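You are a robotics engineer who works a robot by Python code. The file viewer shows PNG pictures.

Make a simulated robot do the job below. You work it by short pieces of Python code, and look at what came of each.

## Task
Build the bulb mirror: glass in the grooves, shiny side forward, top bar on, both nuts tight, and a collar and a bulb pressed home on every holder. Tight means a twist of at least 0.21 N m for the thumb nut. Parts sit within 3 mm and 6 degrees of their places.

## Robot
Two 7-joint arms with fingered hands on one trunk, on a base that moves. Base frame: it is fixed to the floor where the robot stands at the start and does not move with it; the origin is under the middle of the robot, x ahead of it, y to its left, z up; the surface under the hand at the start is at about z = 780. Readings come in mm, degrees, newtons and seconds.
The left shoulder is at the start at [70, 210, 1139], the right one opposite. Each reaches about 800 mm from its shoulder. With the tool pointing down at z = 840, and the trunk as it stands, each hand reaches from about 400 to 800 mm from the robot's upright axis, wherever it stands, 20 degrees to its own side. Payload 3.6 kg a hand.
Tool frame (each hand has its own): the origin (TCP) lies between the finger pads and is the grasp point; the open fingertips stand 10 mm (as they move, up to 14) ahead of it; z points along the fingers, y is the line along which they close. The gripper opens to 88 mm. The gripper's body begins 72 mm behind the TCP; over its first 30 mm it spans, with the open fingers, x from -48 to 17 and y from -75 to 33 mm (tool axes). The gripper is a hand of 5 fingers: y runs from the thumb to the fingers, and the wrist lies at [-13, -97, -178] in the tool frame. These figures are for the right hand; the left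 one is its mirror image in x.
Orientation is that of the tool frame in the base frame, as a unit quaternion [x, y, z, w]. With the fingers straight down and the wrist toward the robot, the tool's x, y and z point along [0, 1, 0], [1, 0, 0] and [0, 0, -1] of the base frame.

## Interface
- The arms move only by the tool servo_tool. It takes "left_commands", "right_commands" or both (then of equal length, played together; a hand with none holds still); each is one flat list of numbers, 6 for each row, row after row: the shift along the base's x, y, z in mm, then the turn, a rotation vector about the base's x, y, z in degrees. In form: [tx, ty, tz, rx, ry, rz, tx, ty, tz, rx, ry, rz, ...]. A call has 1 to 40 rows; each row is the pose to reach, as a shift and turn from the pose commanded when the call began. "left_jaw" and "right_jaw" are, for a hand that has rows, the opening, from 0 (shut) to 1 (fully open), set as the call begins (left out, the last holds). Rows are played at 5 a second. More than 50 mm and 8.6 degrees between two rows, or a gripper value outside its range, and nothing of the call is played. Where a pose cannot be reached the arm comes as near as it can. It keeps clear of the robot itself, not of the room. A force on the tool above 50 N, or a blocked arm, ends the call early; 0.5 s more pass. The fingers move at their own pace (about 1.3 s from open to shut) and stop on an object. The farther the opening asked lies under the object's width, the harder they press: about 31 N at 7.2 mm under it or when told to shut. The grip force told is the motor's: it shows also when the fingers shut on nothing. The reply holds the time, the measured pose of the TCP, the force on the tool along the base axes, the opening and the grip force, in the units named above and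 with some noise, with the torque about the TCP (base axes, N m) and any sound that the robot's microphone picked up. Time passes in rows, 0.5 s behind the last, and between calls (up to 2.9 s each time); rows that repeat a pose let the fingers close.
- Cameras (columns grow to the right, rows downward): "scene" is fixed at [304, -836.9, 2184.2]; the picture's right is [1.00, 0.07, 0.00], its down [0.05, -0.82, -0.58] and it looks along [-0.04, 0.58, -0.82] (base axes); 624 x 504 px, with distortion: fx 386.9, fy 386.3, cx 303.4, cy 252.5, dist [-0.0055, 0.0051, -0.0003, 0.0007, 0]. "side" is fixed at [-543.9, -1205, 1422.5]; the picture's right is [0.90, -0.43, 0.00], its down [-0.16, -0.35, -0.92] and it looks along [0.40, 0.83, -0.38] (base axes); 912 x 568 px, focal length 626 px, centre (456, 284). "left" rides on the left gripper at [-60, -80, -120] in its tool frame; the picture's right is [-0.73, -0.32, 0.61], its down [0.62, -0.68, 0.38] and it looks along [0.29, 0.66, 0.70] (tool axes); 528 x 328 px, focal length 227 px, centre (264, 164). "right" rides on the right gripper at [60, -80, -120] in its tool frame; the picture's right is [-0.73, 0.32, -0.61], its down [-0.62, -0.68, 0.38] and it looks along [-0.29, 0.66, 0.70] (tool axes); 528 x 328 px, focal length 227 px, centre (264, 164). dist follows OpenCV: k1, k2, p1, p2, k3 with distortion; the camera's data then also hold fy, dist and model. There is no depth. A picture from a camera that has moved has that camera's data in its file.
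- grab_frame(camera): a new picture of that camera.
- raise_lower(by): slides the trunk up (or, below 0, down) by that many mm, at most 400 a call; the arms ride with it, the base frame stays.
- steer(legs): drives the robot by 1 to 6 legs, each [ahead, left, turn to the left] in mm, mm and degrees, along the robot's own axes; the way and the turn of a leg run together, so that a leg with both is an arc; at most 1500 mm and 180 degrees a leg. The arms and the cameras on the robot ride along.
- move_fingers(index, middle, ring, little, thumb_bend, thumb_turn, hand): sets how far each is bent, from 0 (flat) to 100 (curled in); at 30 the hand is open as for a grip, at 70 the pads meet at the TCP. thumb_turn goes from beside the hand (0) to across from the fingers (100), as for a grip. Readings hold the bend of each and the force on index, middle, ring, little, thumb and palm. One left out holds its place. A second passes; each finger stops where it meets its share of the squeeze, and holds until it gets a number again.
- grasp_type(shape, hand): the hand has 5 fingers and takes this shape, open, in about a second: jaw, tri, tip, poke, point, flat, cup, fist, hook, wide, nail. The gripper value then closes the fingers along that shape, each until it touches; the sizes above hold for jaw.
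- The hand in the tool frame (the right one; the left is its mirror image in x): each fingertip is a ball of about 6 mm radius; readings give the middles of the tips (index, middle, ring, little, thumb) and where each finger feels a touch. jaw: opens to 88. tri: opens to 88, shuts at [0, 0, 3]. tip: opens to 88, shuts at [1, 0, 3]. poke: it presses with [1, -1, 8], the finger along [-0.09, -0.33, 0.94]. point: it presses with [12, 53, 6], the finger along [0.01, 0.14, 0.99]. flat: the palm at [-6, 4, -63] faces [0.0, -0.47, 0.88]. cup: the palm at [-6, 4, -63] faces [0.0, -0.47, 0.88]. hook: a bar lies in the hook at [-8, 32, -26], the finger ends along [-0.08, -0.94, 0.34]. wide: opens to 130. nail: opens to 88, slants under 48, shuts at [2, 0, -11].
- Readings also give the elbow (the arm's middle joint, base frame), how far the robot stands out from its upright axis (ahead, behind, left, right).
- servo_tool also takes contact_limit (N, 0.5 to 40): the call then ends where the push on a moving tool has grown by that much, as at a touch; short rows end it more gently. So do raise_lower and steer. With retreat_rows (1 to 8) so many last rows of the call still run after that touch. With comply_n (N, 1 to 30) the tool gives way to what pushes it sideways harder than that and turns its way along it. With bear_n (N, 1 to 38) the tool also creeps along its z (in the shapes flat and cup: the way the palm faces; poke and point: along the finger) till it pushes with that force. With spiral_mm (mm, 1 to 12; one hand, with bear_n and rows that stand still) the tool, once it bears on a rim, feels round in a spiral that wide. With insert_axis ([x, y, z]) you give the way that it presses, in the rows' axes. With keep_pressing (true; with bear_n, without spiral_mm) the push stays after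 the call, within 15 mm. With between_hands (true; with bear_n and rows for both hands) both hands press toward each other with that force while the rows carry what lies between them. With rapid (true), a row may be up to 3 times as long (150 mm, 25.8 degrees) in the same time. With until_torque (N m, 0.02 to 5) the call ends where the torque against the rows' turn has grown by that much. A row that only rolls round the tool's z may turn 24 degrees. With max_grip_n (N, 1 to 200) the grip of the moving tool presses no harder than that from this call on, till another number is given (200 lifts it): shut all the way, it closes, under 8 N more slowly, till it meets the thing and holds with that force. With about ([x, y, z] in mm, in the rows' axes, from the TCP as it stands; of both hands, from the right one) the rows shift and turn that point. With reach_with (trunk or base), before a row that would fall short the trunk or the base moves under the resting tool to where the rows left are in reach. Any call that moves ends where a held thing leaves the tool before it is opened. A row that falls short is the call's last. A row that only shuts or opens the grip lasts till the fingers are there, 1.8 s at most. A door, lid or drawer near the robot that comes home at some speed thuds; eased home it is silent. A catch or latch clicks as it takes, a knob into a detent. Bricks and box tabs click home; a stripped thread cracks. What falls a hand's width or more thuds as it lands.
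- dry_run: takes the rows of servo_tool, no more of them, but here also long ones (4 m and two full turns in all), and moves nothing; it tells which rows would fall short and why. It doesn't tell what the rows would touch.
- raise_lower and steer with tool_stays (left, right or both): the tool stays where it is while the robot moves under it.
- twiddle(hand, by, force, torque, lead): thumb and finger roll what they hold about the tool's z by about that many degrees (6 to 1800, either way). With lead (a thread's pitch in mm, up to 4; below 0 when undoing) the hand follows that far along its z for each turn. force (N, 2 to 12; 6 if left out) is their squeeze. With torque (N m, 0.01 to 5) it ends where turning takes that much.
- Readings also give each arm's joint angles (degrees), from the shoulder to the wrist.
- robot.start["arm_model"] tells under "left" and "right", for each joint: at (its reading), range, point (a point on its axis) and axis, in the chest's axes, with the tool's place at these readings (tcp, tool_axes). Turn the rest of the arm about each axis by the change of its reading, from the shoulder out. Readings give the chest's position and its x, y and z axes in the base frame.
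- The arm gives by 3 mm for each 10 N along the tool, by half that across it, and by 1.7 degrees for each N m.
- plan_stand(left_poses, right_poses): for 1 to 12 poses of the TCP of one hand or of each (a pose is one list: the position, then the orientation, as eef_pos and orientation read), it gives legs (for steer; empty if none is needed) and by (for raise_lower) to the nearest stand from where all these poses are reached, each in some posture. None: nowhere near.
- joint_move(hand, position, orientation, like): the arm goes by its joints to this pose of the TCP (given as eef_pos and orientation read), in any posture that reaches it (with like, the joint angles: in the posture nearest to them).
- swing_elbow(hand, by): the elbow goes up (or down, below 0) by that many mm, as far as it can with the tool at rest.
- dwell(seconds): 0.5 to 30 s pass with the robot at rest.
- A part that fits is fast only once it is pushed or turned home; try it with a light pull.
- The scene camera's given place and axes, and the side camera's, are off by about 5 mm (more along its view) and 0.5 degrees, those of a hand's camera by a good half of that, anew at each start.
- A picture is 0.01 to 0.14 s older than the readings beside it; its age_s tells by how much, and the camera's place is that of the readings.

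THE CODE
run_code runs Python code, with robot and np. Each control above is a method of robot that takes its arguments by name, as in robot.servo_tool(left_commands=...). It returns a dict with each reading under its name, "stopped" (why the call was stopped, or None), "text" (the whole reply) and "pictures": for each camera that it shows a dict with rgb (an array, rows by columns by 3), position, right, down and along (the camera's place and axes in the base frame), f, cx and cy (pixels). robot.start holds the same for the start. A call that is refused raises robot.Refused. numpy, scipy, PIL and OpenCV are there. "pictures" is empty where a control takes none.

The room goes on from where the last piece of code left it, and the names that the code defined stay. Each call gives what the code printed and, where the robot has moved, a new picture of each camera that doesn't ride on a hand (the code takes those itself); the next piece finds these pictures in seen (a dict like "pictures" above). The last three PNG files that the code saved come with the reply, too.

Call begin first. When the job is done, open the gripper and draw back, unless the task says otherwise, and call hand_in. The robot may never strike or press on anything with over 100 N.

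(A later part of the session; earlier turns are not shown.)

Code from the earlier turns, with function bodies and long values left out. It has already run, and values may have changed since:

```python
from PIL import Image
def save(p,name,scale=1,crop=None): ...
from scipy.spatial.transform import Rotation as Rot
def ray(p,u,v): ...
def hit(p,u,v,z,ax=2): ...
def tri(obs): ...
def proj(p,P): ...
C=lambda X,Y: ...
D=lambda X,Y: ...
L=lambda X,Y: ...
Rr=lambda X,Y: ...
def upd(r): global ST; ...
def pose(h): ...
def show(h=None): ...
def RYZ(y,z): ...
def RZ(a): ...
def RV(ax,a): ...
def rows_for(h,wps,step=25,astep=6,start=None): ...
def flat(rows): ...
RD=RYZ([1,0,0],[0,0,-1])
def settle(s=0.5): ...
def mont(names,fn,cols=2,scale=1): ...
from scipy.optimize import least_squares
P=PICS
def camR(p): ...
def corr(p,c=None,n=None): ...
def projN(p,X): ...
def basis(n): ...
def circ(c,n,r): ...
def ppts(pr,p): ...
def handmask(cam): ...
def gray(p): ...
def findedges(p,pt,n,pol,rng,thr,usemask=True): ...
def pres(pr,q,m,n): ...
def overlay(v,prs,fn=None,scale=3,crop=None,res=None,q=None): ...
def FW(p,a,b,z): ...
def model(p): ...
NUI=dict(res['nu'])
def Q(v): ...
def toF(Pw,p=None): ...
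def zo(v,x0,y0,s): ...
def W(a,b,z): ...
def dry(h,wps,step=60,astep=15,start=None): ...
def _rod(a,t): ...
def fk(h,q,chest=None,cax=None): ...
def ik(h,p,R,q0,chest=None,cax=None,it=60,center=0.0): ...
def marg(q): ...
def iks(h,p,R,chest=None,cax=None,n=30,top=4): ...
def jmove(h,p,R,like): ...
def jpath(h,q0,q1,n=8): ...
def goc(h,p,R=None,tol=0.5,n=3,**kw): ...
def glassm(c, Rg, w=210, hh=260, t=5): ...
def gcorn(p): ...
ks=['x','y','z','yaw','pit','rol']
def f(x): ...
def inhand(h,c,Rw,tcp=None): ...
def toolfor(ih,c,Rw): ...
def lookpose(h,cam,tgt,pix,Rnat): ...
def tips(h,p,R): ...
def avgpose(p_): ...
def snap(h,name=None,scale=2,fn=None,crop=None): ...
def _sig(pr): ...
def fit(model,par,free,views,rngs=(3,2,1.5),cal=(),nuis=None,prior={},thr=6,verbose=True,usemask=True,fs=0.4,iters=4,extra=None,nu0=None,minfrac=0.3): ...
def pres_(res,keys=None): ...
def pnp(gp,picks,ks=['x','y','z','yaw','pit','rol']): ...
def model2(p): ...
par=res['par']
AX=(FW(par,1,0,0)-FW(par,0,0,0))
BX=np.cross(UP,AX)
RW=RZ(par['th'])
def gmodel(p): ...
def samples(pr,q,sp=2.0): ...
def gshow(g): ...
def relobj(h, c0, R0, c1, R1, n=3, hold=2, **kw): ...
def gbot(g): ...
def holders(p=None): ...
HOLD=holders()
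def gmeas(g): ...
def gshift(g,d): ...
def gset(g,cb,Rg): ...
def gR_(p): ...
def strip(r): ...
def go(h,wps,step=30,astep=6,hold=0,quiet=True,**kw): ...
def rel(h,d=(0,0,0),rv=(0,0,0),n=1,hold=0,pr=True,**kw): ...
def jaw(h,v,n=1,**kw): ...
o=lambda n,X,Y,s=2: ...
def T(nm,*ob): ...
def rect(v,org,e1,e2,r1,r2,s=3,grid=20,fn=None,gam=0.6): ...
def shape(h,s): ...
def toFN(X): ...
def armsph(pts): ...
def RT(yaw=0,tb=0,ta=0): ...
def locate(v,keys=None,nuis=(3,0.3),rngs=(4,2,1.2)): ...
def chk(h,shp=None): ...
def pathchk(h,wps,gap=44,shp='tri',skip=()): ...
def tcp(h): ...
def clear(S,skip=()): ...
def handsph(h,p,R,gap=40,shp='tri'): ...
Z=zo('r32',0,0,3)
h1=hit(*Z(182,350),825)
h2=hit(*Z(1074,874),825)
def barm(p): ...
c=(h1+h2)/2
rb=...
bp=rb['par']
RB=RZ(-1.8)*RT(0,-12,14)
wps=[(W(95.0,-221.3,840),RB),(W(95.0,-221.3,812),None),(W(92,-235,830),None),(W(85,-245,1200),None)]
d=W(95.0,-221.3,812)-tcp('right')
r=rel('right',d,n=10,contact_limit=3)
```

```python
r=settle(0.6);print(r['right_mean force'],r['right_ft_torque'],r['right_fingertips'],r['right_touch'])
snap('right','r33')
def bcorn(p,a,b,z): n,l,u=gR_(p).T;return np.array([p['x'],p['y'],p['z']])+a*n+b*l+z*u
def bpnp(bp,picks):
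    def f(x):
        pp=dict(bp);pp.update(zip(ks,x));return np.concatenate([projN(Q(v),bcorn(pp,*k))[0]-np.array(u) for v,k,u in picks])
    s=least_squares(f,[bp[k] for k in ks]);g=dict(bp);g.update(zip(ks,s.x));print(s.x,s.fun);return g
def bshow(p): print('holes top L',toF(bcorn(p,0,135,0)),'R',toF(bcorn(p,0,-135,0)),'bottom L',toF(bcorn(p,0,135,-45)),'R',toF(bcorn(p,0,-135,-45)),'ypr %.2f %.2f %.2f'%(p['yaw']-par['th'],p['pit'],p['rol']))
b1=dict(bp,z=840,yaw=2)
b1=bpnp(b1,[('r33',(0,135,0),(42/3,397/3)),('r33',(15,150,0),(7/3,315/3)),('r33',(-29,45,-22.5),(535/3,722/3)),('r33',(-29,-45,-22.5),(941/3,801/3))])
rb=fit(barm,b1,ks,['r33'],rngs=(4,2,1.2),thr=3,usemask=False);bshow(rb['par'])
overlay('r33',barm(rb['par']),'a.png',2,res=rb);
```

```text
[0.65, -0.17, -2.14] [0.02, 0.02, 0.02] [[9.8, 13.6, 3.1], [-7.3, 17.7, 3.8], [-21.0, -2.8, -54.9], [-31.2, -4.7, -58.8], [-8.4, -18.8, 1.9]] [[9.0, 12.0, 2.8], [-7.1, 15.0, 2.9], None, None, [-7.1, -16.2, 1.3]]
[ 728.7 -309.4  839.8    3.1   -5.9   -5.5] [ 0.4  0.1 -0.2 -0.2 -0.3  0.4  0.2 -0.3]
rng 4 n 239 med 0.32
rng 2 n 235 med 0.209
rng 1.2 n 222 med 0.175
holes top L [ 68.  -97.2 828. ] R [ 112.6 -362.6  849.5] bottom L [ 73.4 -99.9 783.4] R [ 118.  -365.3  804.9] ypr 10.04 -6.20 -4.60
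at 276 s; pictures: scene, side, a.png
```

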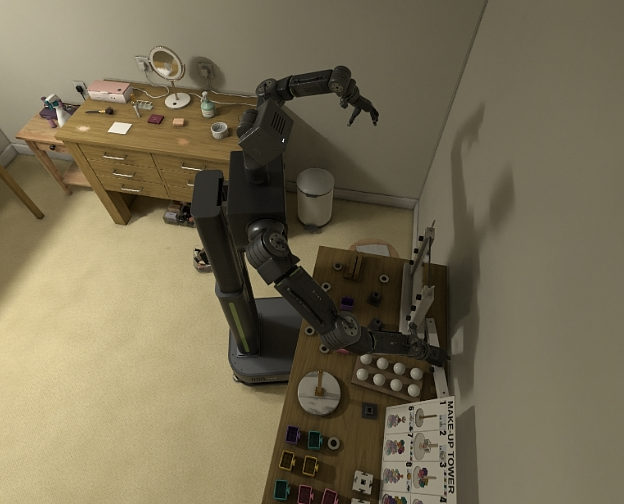

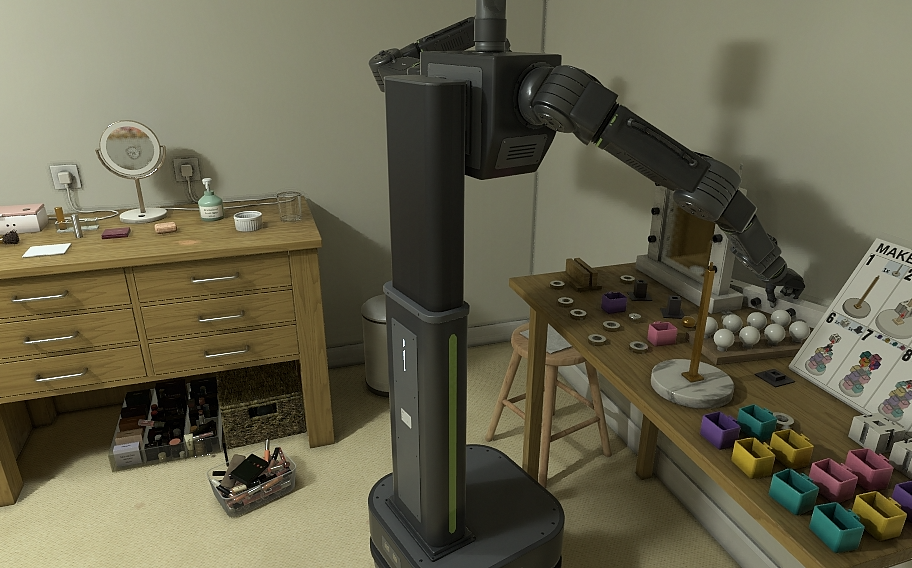

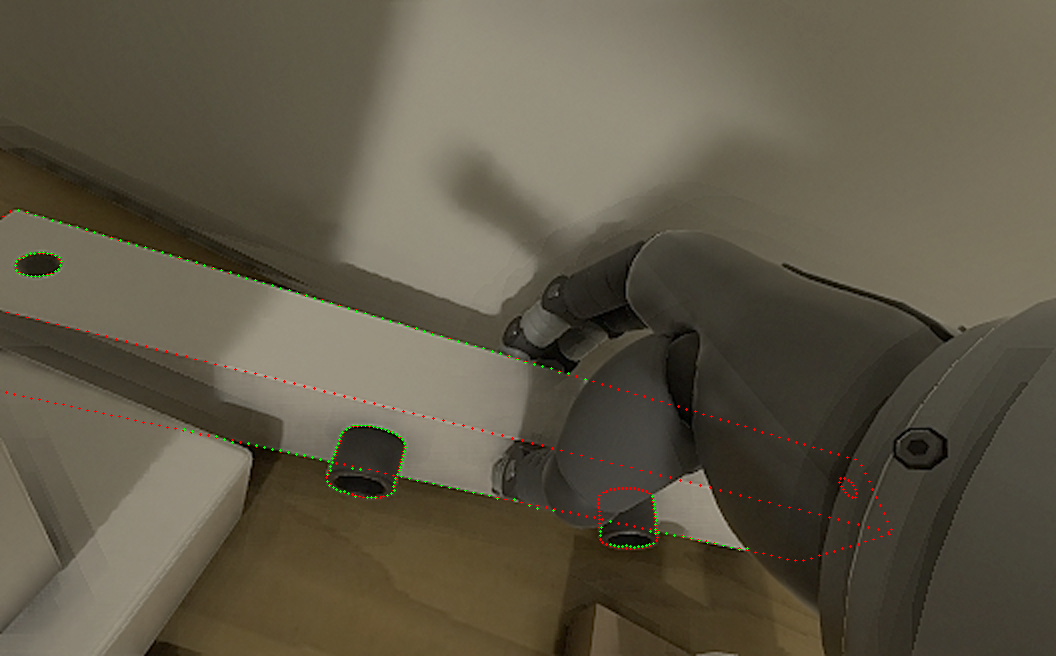

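```python
jaw('right',0.0,n=3,max_grip_n=14)
snap('right','tr');rb=fit(barm,rb['par'],ks,['tr'],rngs=(6,4,2,1.2),thr=3,usemask=False,verbose=False);bshow(rb['par'])
overlay('tr',barm(rb['par']),'a.png',2,res=rb);
```

```text
jaw 0.0 gap 19.7 grip 14.5 F [0.03, -0.1, -2.21] T [0.0, 0.0, 0.01] tips [[6.1, 17.7, 4.4], [-7.1, 17.3, 3.9], [-21.0, -2.8, -54.9], [-31.2, -4.7, -58.8], [1.8, -19.8, 2.6]] ff [8.3, 5.9, 0.0, 0.0, 14.4, 0.1] touch [[6.1, 13.4, 3.6], [-6.4, 13.2, 2.8], None, None, [2.5, -17.7, 2.7]] None []
Traceback (most recent call last):
  File "code65", line 3, in <module>
    snap('right','tr');rb=fit(barm,rb['par'],ks,['tr'],rngs=(6,4,2,1.2),thr=3,usemask=False,verbose=False);bshow(rb['par'])
                          ~~~^^^^^^^^^^^^^^^^^^^^^^^^^^^^^^^^^^^^^^^^^^^^^^^^^^^^^^^^^^^^^^^^^^^^^^^^^^^^^
  File "code30", line 35, in fit
    r=np.concatenate(rs);J=np.zeros((len(r),NP));eps=0.01;sg={k:_sig(x[0]) for k,x in prs.items()}
ValueError: need at least one array to concatenate
at 277 s; pictures: scene, side
```

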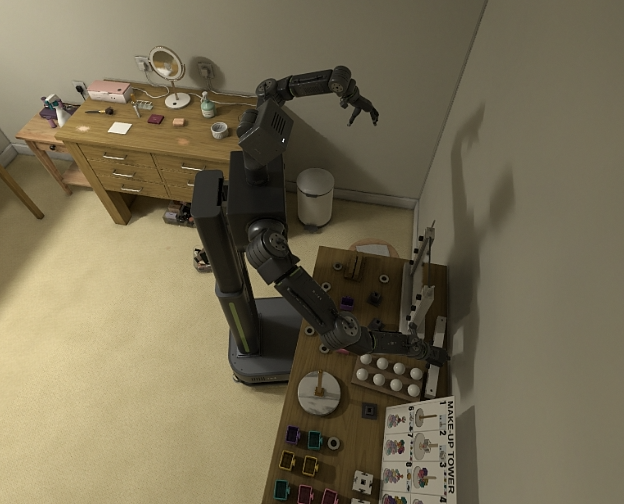

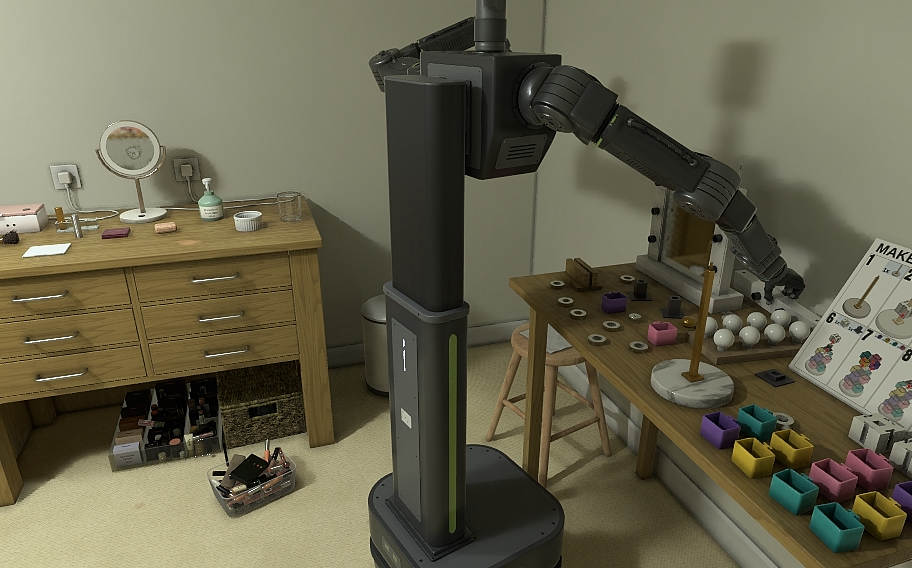

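```python
r=settle(1);print(r['right_mean force'],r['right_ft_torque'],r['right_fingertips'],r['right_touch'])
snap('right','tr');overlay('tr',{},'a.png',2);
```

```text
[0.1, 0.12, -2.24] [-0.02, 0.0, -0.01] [[6.1, 17.7, 4.4], [-6.0, 18.0, 4.2], [-21.0, -2.8, -54.9], [-31.2, -4.7, -58.8], [-0.7, -20.3, 1.8]] [[5.9, 13.8, 3.1], [-6.2, 13.7, 3.2], None, None, [0.6, -16.2, 3.2]]
at 278 s; pictures: scene, side, a.png
```

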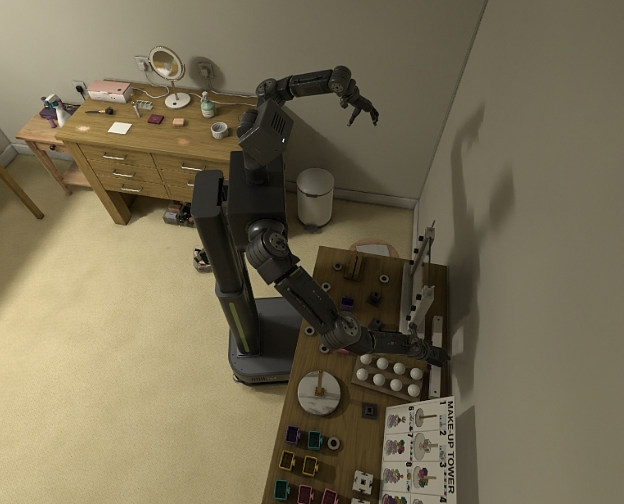

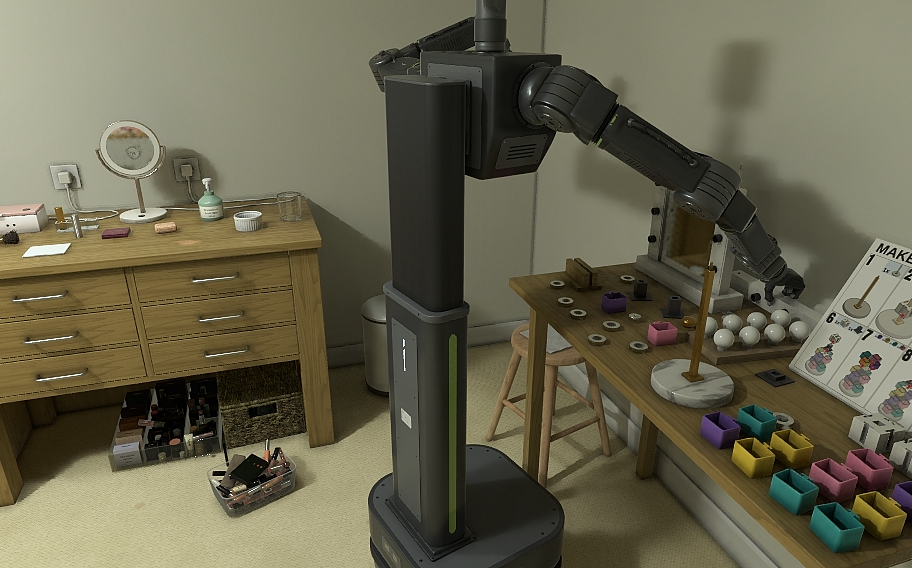

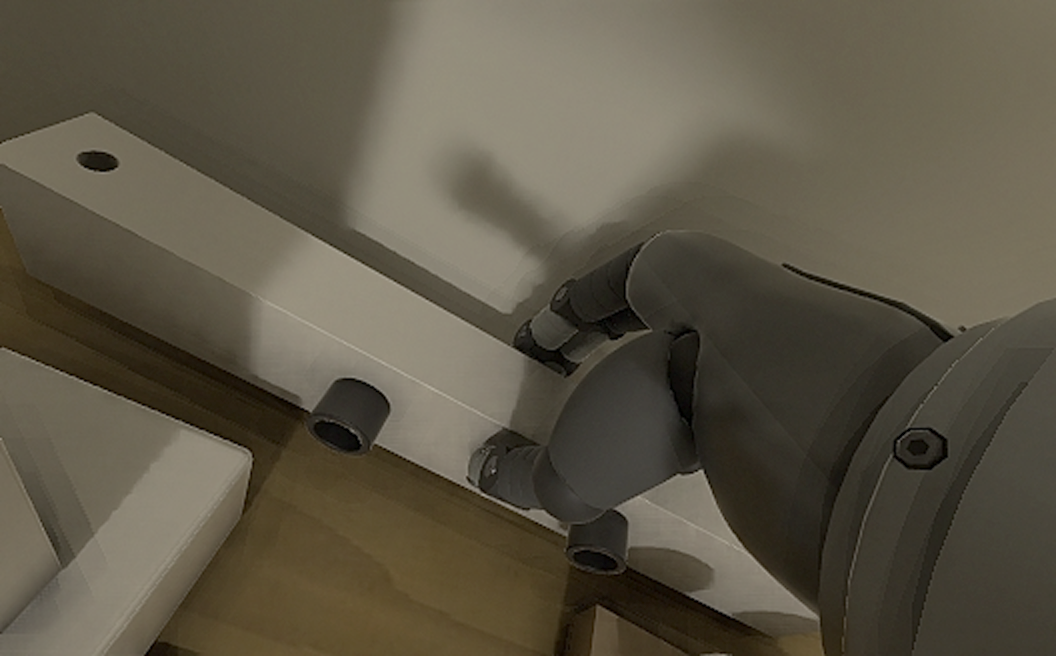

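```python
b1=bpnp(dict(bp,z=840),[('tr',(0,135,0),(97/2,160/2)),('tr',(15,150,0),(93/2,113/2)),('tr',(-15,150,-45),(29/2,273/2)),('tr',(-29,45,-22.5),(338/2,433/2)),('tr',(-29,-45,-22.5),(596/2,560/2))])
rb=fit(barm,b1,ks,['tr'],rngs=(3,2,1.2),thr=3,usemask=False,verbose=False);bshow(rb['par'])
def bpose(p): return np.array([p['x'],p['y'],p['z']]),Rot.from_matrix(gR_(p))
def bset(p,c,R): y,p_,r_=R.as_euler('ZYX',degrees=True);return dict(p,x=c[0],y=c[1],z=c[2],yaw=y,pit=p_,rol=r_)
def avtcp(v): p_=P[v];tp,tR=p_['tcp'];return p_['position']-tR.apply([60 if p_['cam']=='right' else -60,-80,-120]),tR
IHB=inhand('right',*bpose(rb['par']),avtcp('tr'));print(IHB[0])
p1,R1=toolfor(IHB,W(85,-238,900),RW);print(toF(p1),R1.as_matrix()[:,2])
wps=[(p1,R1),(p1+[0,0,330],None),(toolfor(IHB,W(0,0,1225),RW))]
pathchk('right',wps,gap=28);dry('right',wps+[toolfor(IHB,W(0,0,1125),RW)]);
```

```text
[ 728.4 -307.3  841.1   -9.2   -5.4    1.3] [ 0.6  0.  -0.1 -0.8  0.1  0.6 -0.7  0.5  0.2 -0.4]
holes top L [ 93.3 -91.2 844.4] R [  87.5 -361.   835.2] bottom L [ 97.6 -89.8 799.6] R [  91.8 -359.6  790.5] ypr -1.43 -5.43 1.95
[  3.6   0.4 -12.3]
[  85.9 -238.9  887.2] [ 0.1  0.2 -1. ]
path hand (18, 'wall', 18, [90.0, -229.0, 842.0]) arm (76, 'postR', 14) margin 15 q end [ 114.   39. -110.  101.   65.  -66.   93.]
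15 ['every row is in reach']
at 278 s; pictures: scene, side
```

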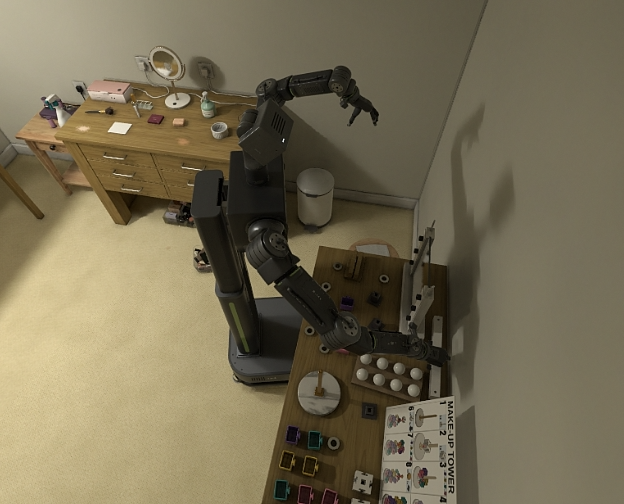

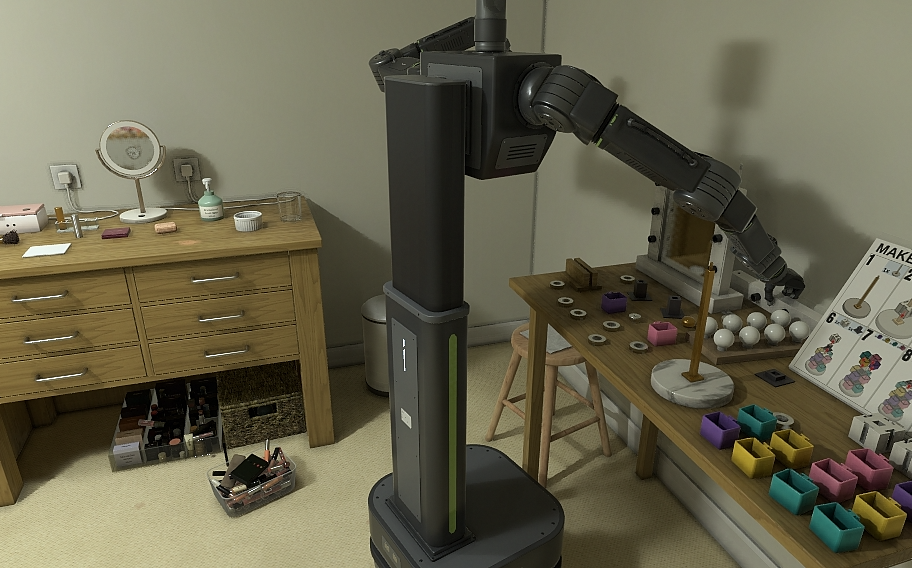

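```python
go('right',wps[:1],step=8,astep=1.5);chk('right')
go('right',wps[1:2],step=14,hold=2);chk('right')
def bmeas(views=('tr',),extra=None,nuis=None,rngs=(4,2,1.2)):
    global IHB,rb
    snap('right','tr')
    if 'tl' in views: snap('left','tl')
    tp,tR=avtcp('tr');b0=bset(bp,tp+tR.apply(IHB[0]),tR*IHB[1])
    def m(p):
        d=barm(p)
        if extra: d.update(extra)
        return d
    rb=fit(m,b0,ks,list(views),rngs=rngs,thr=3,usemask=False,verbose=False,nuis=nuis);bshow(rb['par']);IHB=inhand('right',*bpose(rb['par']),avtcp('tr'));return rb
settle(1);bmeas();overlay('tr',barm(rb['par']),'a.png',2,res=rb);
```

```text
right pF [  85.6 -238.4  887.6] q [  71.   51. -111.   65.   39.  -17.   86.] elbF [-246. -375. 1224.] arm [('postR', (84, 14)), ('holdR', (98, 14))] hand [('wall', (24, 18)), ('postR', (28, 4)), ('holdR', (43, 4))]
right pF [  85.1 -239.7 1217.1] q [ 116.   64. -112.   86.   79.  -52.   49.] elbF [-285. -430. 1362.] arm [('wall', (132, 14)), ('studR', (230, 14))] hand [('wall', (25, 18)), ('studR', (133, 17)), ('postR', (162, 17))]
holes top L [  89.  -103.  1228.2] R [  79.5 -372.9 1230.7] bottom L [  90.2 -103.5 1183.2] R [  80.6 -373.3 1185.8] ypr -2.00 -1.45 -0.54
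at 286 s; pictures: scene, side, a.png
```

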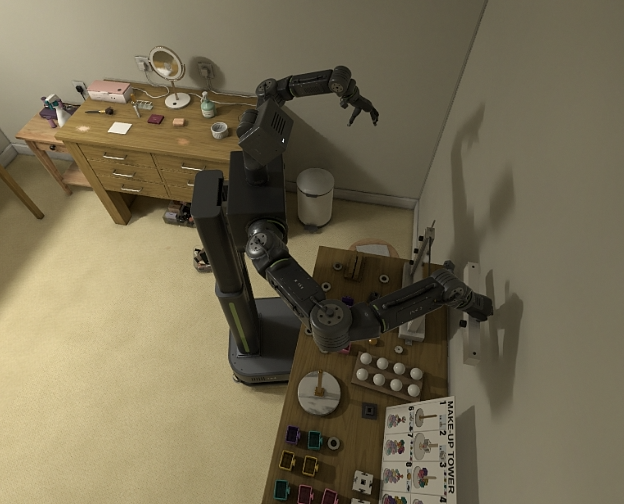

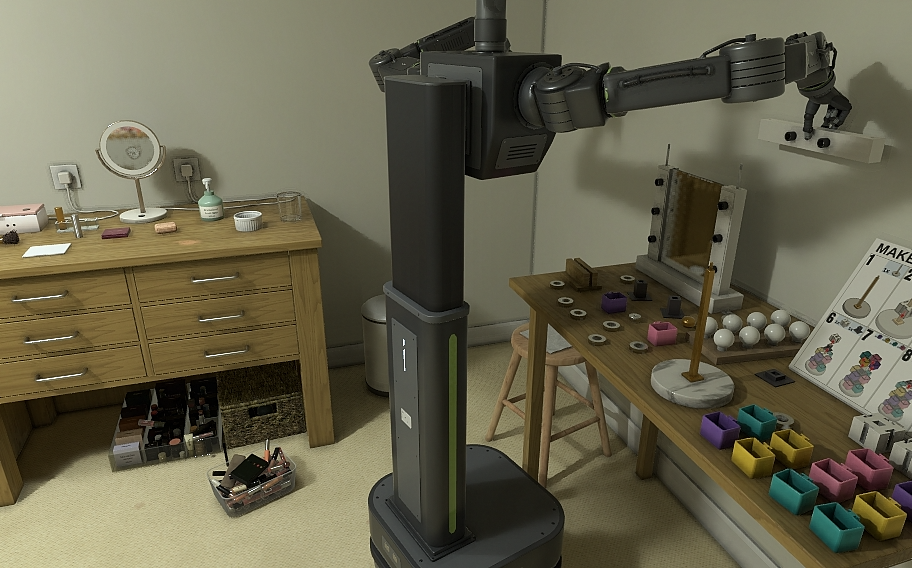

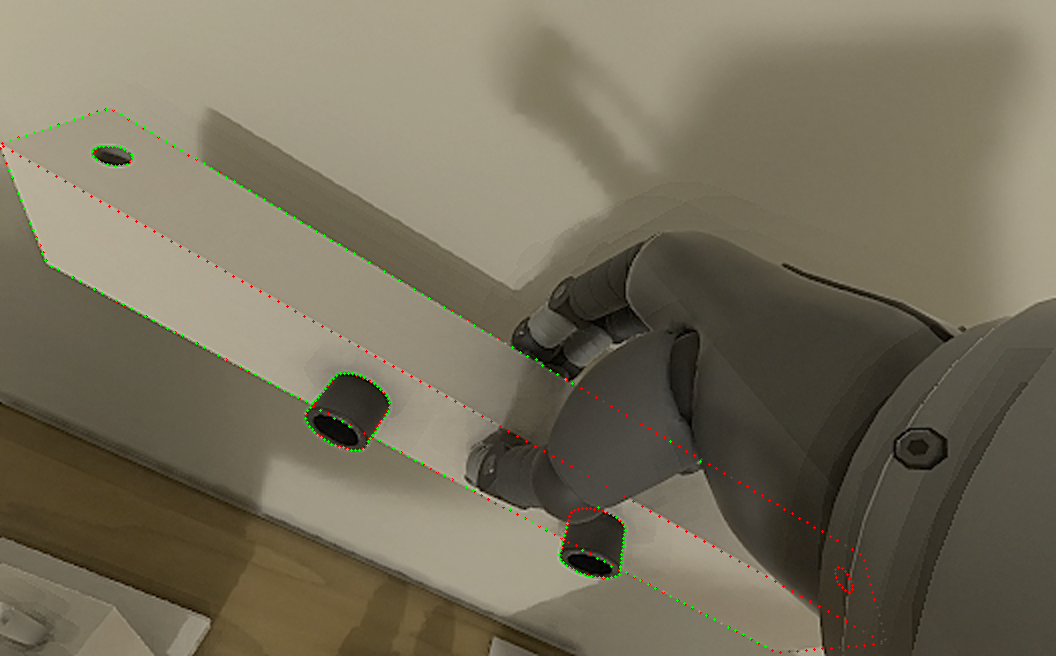

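```python
go('right',[toolfor(IHB,W(20,-150,1230),RW),toolfor(IHB,W(0,0,1215),RW)],step=12,astep=1.5,hold=2);chk('right')
np.set_printoptions(precision=2)
def studm(p):
    d=dict(HOLD)
    for s,nm in((1,'L'),(-1,'R')):
        d['st'+nm]=(('cyl',W(p['a'+nm],s*p['b'+nm],1085),W(p['a'+nm],s*p['b'+nm],p['z']),p['r']),0)
        for e,(X0,X1) in enumerate(((W(p['pf'],s*p['pb'],1081),W(p['pf'],s*p['pb'],830)),)): pass
    return d
sp=dict(aL=0,bL=135,aR=0,bR=135,z=1138,r=3,pf=-14,pb=150)
vs=['r1','r2','r3','r4','r5','r6','r7','r9','r10','r16','r20','r22','r23','l0','l1','l2','l4','l5','l6','l7','l9','l10','l12']
rs_=fit(studm,sp,['aL','bL','aR','bR','z','r'],vs,rngs=(1.5,1.2),thr=3,nuis=(0.6,0.06),nu0=NUI,minfrac=0.4);pres_(rs_)
ims=[]
for v,X in(('r20',W(0,135,1110)),('r22',W(0,-135,1110)),('r2',W(0,-135,1110)),('l12',W(0,-135,1110))):
    u=projN(Q(v),X)[0].astype(int);u=np.clip(u,45,[528-45,328-45]);ims.append(overlay(v,studm(rs_['par']),None,5,(u[0]-30,u[1]-45,u[0]+30,u[1]+45),res=rs_))
Image.fromarray(np.hstack(ims)).save('a.png')
```

```text
right pF [   3.1   -1.  1201.3] q [ 113.   40. -110.  101.   65.  -64.   90.] elbF [-224. -317. 1394.] arm [('wall', (212, 14)), ('studR', (212, 13))] hand [('wall', (106, 18)), ('glass', (111, 17)), ('studR', (120, 25))]
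rng 1.5 n 2880 med 0.145
rng 1.2 n 2908 med 0.167
{'aL': (-0.11, 0.18), 'bL': (134.84, 0.1), 'aR': (0.17, 0.14), 'bR': (134.9, 0.08), 'z': (1138.03, 0.25), 'r': (2.87, 0.04)}
at 292 s; pictures: scene, side, a.png
```

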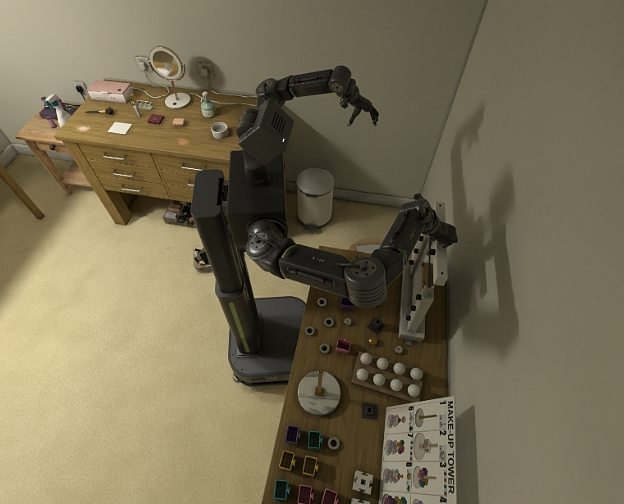

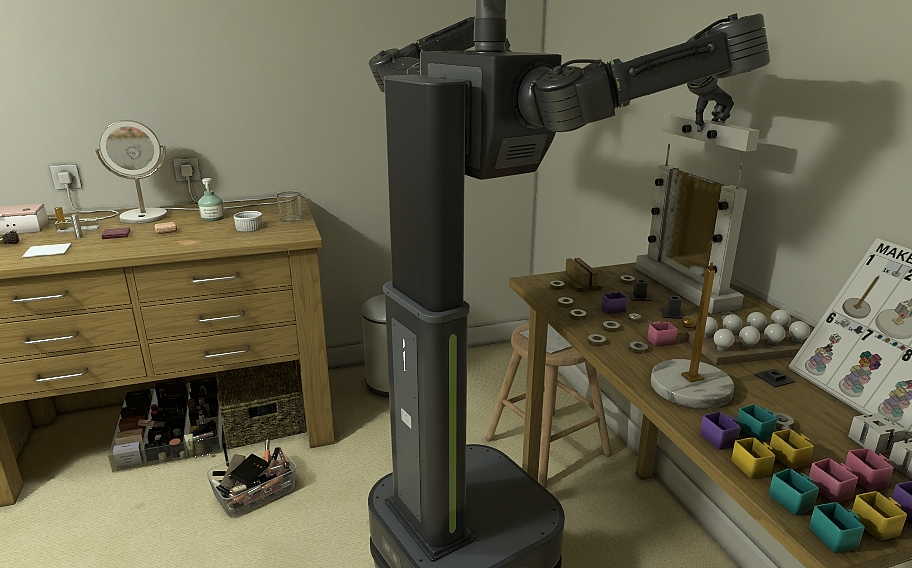

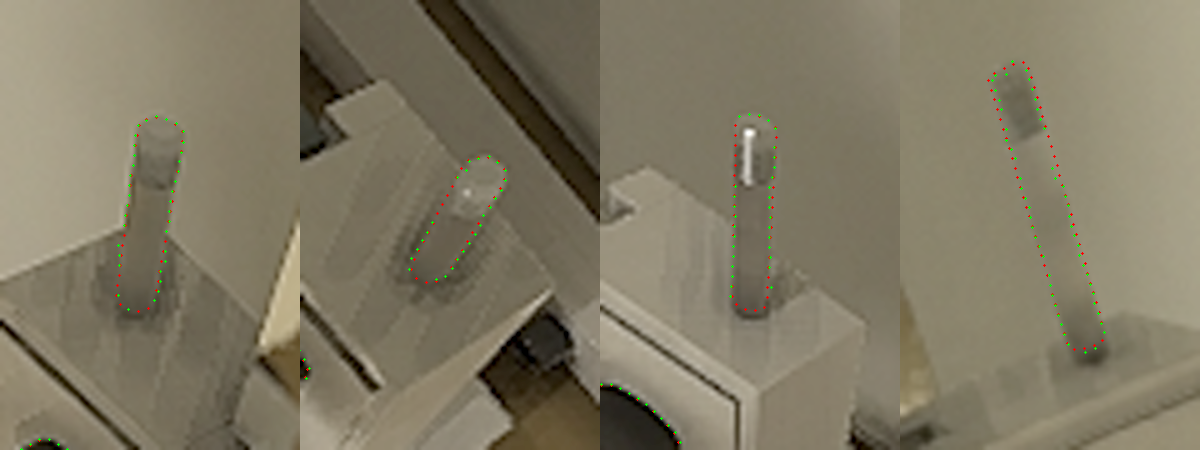

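```python
np.set_printoptions(precision=1)
p,R=lookpose('left',W(-290,90,1125),W(0,0,1140),(375,115),RV(BX,-40)*RZ(-20)*RD)
print(toF(p),R.as_matrix()[:,2],R.as_matrix()[:,1]);pathchk('left',[(W(-230,280,1130),R),(p,R)],gap=88,shp='jaw');dry('left',[(W(-230,280,1130),R),(p,R)]);
```

```text
[-139.8  131.6 1134.5] [ 0.8 -0.2 -0.5] [ 0.5 -0.2  0.8]
path hand (106, 'studL', 26, [-140.0, 132.0, 1135.0]) arm (275, 'holdL', 14) margin 0 q end [ 66.  43. -98. 128. -38. -67.  96.]
8 ['every row is in reach']
at 292 s; pictures: scene, side
```

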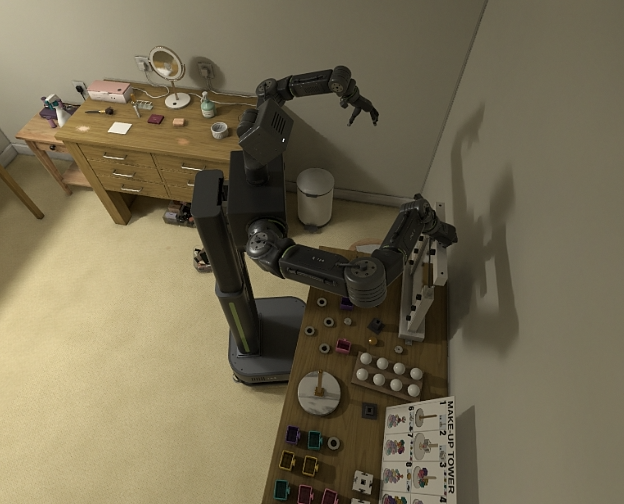

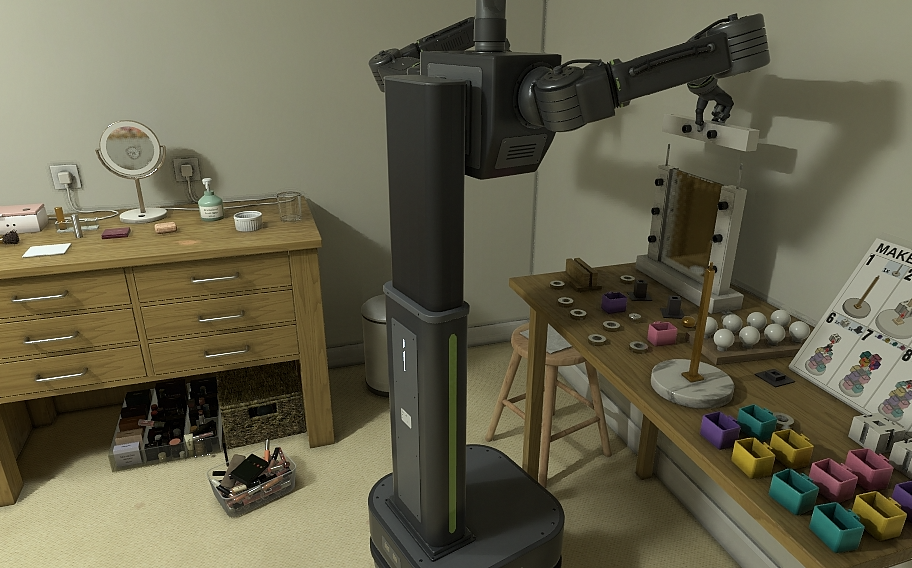

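```python
go('left',[(W(-230,280,1130),R),(p,R)]);chk('left');settle(1)
EX={k:(x[0],x[1]) for k,x in HOLD.items()}
for s,nm in((1,'L'),(-1,'R')): EX['st'+nm]=(('cyl',W(0,s*135,1085),W(0,s*135,1138),2.9),0,lambda v,q:v=='tl')
bmeas(('tr','tl'),EX,nuis=(0.6,0.06))
overlay('tr',{**barm(rb['par']),**EX},'a.png',2,res=rb);overlay('tl',{**barm(rb['par']),**EX},'b.png',3,(170,0,528,328),res=rb);print(rb['nu'])
```

```text
left pF [-140.8  130.8 1135.3] q [  74.   43. -106.  129.  -38.  -70.  102.] elbF [-438.  434. 1225.] arm [('holdL', (277, 14)), ('stand', (277, 14))] hand [('studL', (107, 26)), ('postL', (128, 26)), ('holdL', (133, 17))]
holes top L [  -1.5  133.8 1215.2] R [   5.6 -136.2 1214.8] bottom L [  -0.8  133.8 1170.2] R [   6.3 -136.1 1169.8] ypr 1.51 -0.93 0.09
{'tr': array([ 0.2, -0.9,  0.1, -0. , -0. , -0. ]), 'tl': array([ 0.4,  0.3,  0.1, -0. , -0. ,  0. ])}
at 298 s; pictures: scene, side, a.png, b.png
```

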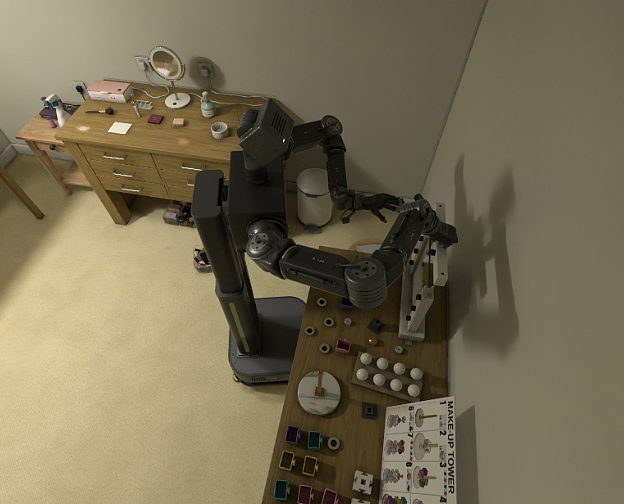

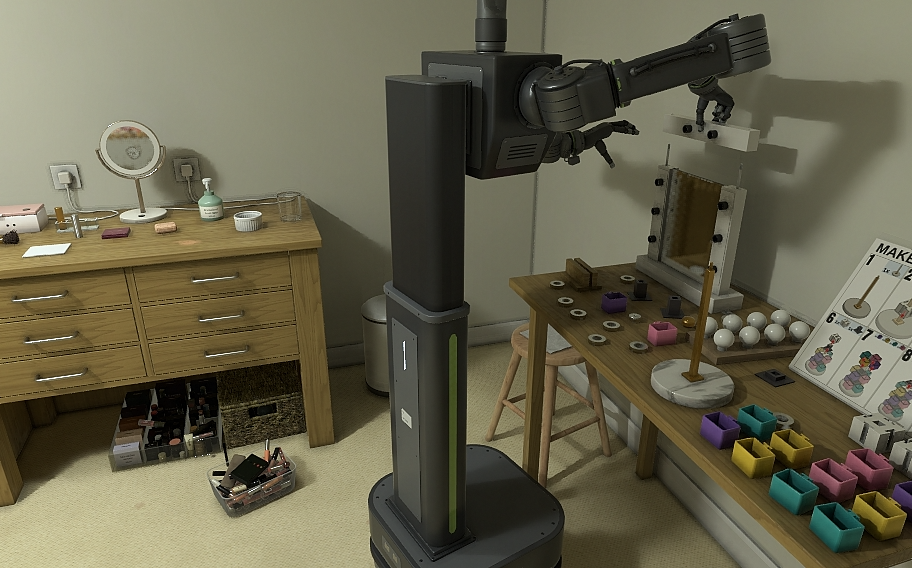

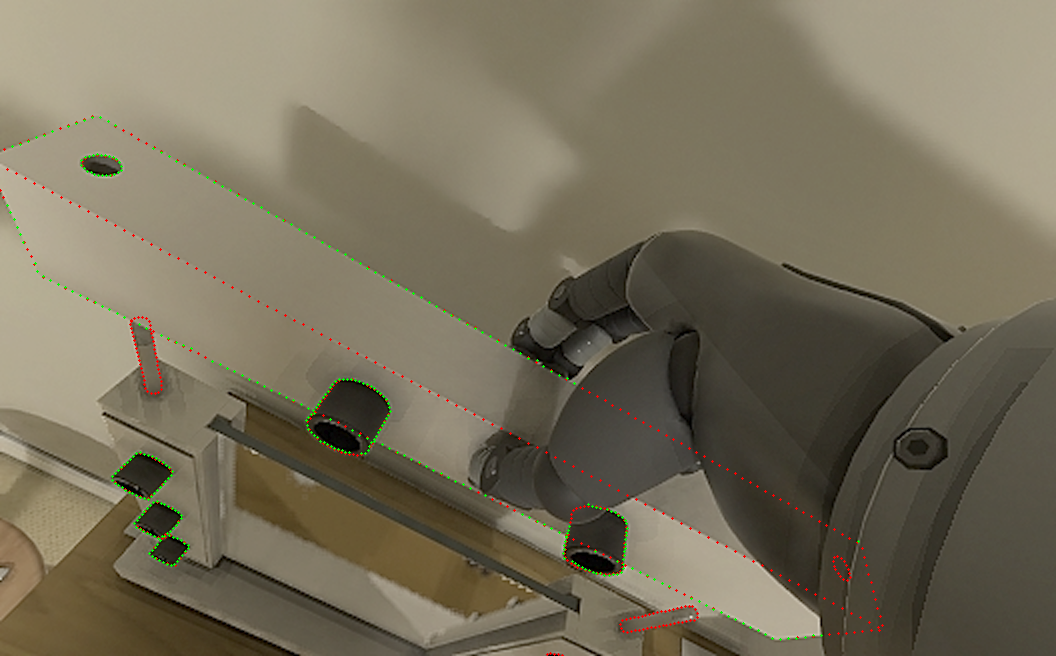

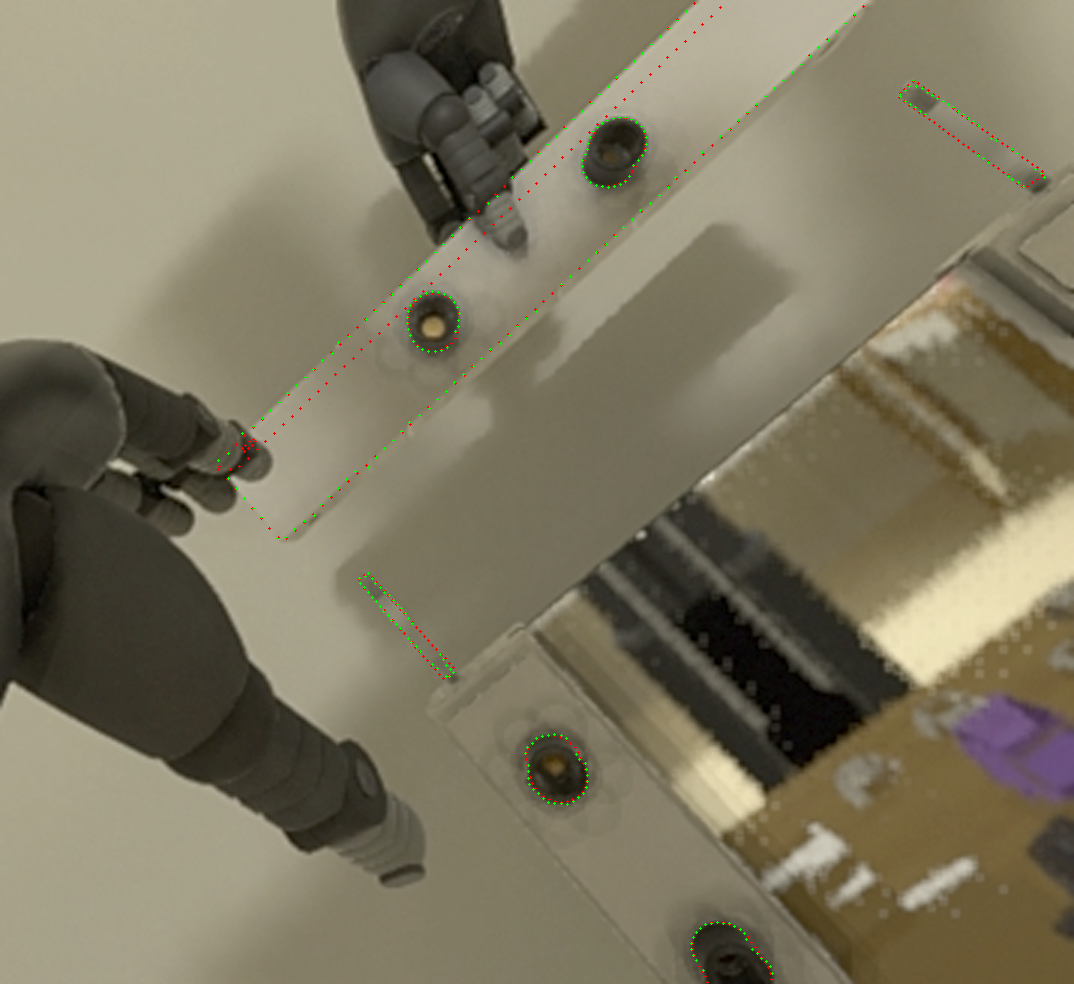

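```python
RTILT=RV(AX,-1.5)*RW
def bL(p): return bcorn(p,0,135,-45)
def bR(p): return bcorn(p,0,-135,-45)
relobj('right',bL(rb['par']),bpose(rb['par'])[1],W(0,135,1145),RTILT,n=8,hold=2);settle(1)
bmeas(('tr','tl'),EX,nuis=(0.6,0.06))
for i in range(2):
    d=W(0,135,1141.5)-bL(rb['par'])
    rel('right',d,n=4,hold=2,pr=False);settle(0.8);bmeas(('tr','tl'),EX,nuis=(0.6,0.06))
```

```text
pF [   1.8   -0.3 1181.2] F [-0.01, -0.38, -2.42] T [0.0, -0.01, 0.03] gap 21.0 ff [6.3, 7.8, 0.1, 0.0, 14.0, 0.0] |  []
holes top L [  -3.2  137.3 1187.7] R [   1.1 -132.4 1199.6] bottom L [  -2.5  135.3 1142.8] R [   1.8 -134.4 1154.7] ypr 0.95 -0.86 -2.53
holes top L [   3.6  137.7 1186.8] R [   1.5 -132.1 1197.7] bottom L [   3.   135.9 1141.9] R [   0.9 -133.9 1152.7] ypr -0.48 0.78 -2.31
holes top L [  -3.4  136.6 1186.4] R [   0.9 -133.1 1198.5] bottom L [  -2.6  134.5 1141.4] R [   1.6 -135.2 1153.6] ypr 0.94 -0.94 -2.59
at 306 s; pictures: scene, side
```

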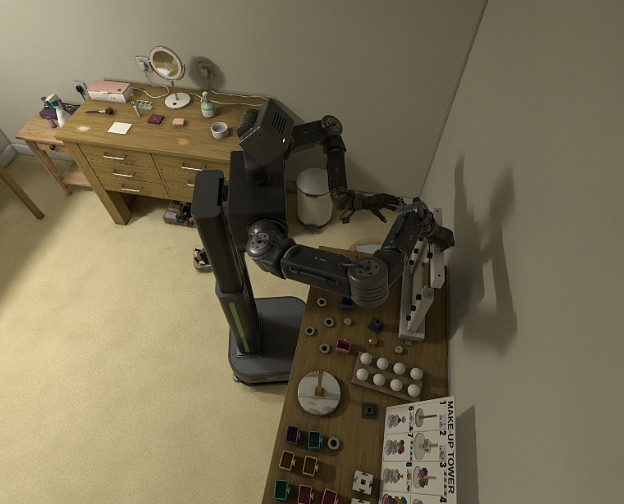

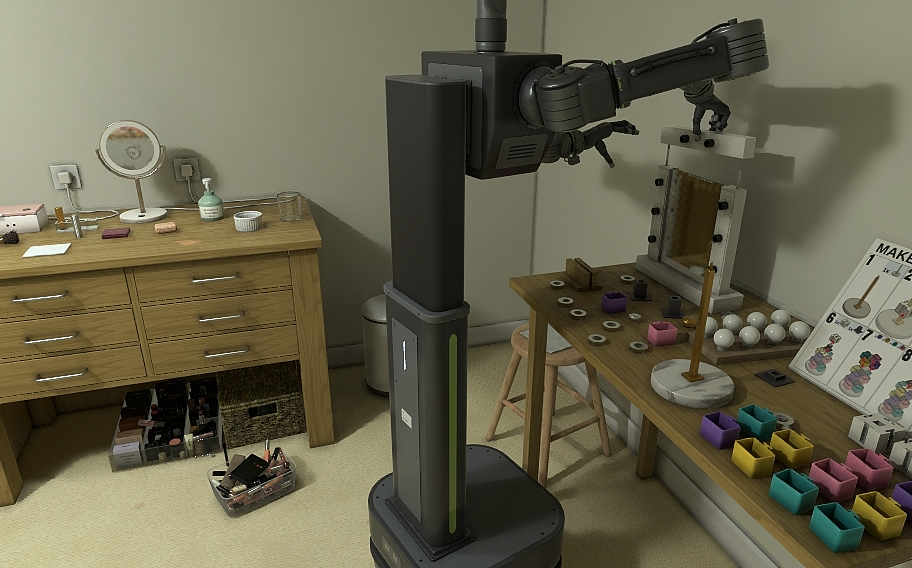

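```python
for i in range(8):
    r=settle(0.5);print(r['t'],r['right_finger forces'][:2],r['right_finger forces'][4],end=' ');bmeas(('tr','tl'),EX,nuis=(0.6,0.06))
```

```text
306.5 [6.7, 7.1] 13.9 holes top L [  -2.4  136.8 1186.5] R [  -0.  -133.  1198.2] bottom L [  -1.7  134.8 1141.6] R [   0.7 -134.9 1153.3] ypr 0.54 -0.87 -2.49
307.0 [6.9, 7.1] 14.0 holes top L [  -2.4  136.7 1186.6] R [   0.  -133.  1198.2] bottom L [  -1.7  134.8 1141.7] R [   0.7 -135.  1153.3] ypr 0.54 -0.82 -2.46
307.5 [6.8, 7.1] 14.0 holes top L [  -2.4  136.7 1186.6] R [   0.  -133.  1198.3] bottom L [  -1.7  134.8 1141.7] R [   0.7 -134.9 1153.3] ypr 0.54 -0.82 -2.48
308.1 [7.4, 6.1] 13.5 holes top L [   1.4  137.2 1187.2] R [  -3.7 -132.6 1197.7] bottom L [   1.9  135.4 1142.2] R [  -3.3 -134.3 1152.8] ypr -1.07 -0.56 -2.24
308.6 [7.4, 6.2] 13.5 holes top L [   1.7  137.2 1187.5] R [  -4.  -132.5 1197.5] bottom L [   2.1  135.6 1142.5] R [  -3.5 -134.2 1152.5] ypr -1.19 -0.56 -2.13
309.1 [7.4, 6.1] 13.5 holes top L [   1.7  137.3 1187.3] R [  -3.9 -132.5 1197.8] bottom L [   2.1  135.5 1142.3] R [  -3.5 -134.2 1152.8] ypr -1.18 -0.53 -2.23
309.6 [7.8, 6.4] 14.1 holes top L [   1.7  137.2 1187.5] R [  -3.4 -132.6 1197.3] bottom L [   1.9  135.6 1142.5] R [  -3.1 -134.2 1152.3] ypr -1.06 -0.37 -2.07
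310.1 [7.9, 6.4] 14.1 holes top L [   0.7  136.8 1190.1] R [  -2.3 -133.1 1194.3] bottom L [   1.1  136.1 1145.1] R [  -1.9 -133.8 1149.3] ypr -0.63 -0.46 -0.90
at 310 s; pictures: scene, side
```

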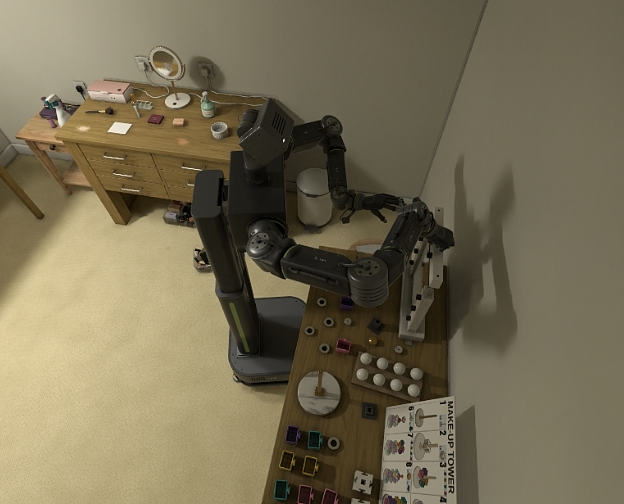

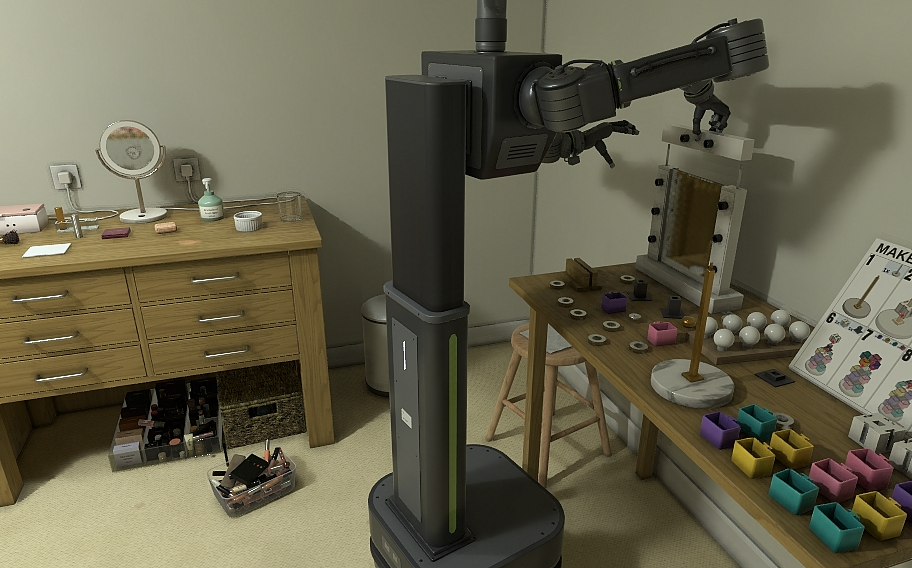

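```python
def bm(): return bmeas(('tr','tl'),EX,nuis=(0.6,0.06),rngs=(6,4,2,1.2))
bm()
e=W(0,135,0)-bL(rb['par']);e[2]=0
zl=bL(rb['par'])[2]
rows=[np.r_[e+[0,0,(1141-zl)],0,0,0]]*2+[np.r_[e+[0,0,(1141-zl)-1.75*k],0,0,0] for k in range(1,5)]
r=upd(robot.servo_tool(right_commands=flat(rows),contact_limit=3));print(r['stopped'],r['right_contact_force'])
bm();
```

```text
holes top L [   0.7  136.8 1190.1] R [  -2.3 -133.1 1194.3] bottom L [   1.1  136.1 1145.1] R [  -1.9 -133.8 1149.3] ypr -0.63 -0.51 -0.89
None [0.7, -0.5, -2.3]
holes top L [  -4.9  133.8 1184.4] R [   0.5 -136.1 1176.8] bottom L [  -4.4  135.1 1139.4] R [   0.9 -134.8 1131.8] ypr 1.12 -0.59 1.61
at 312 s; pictures: scene, side
```

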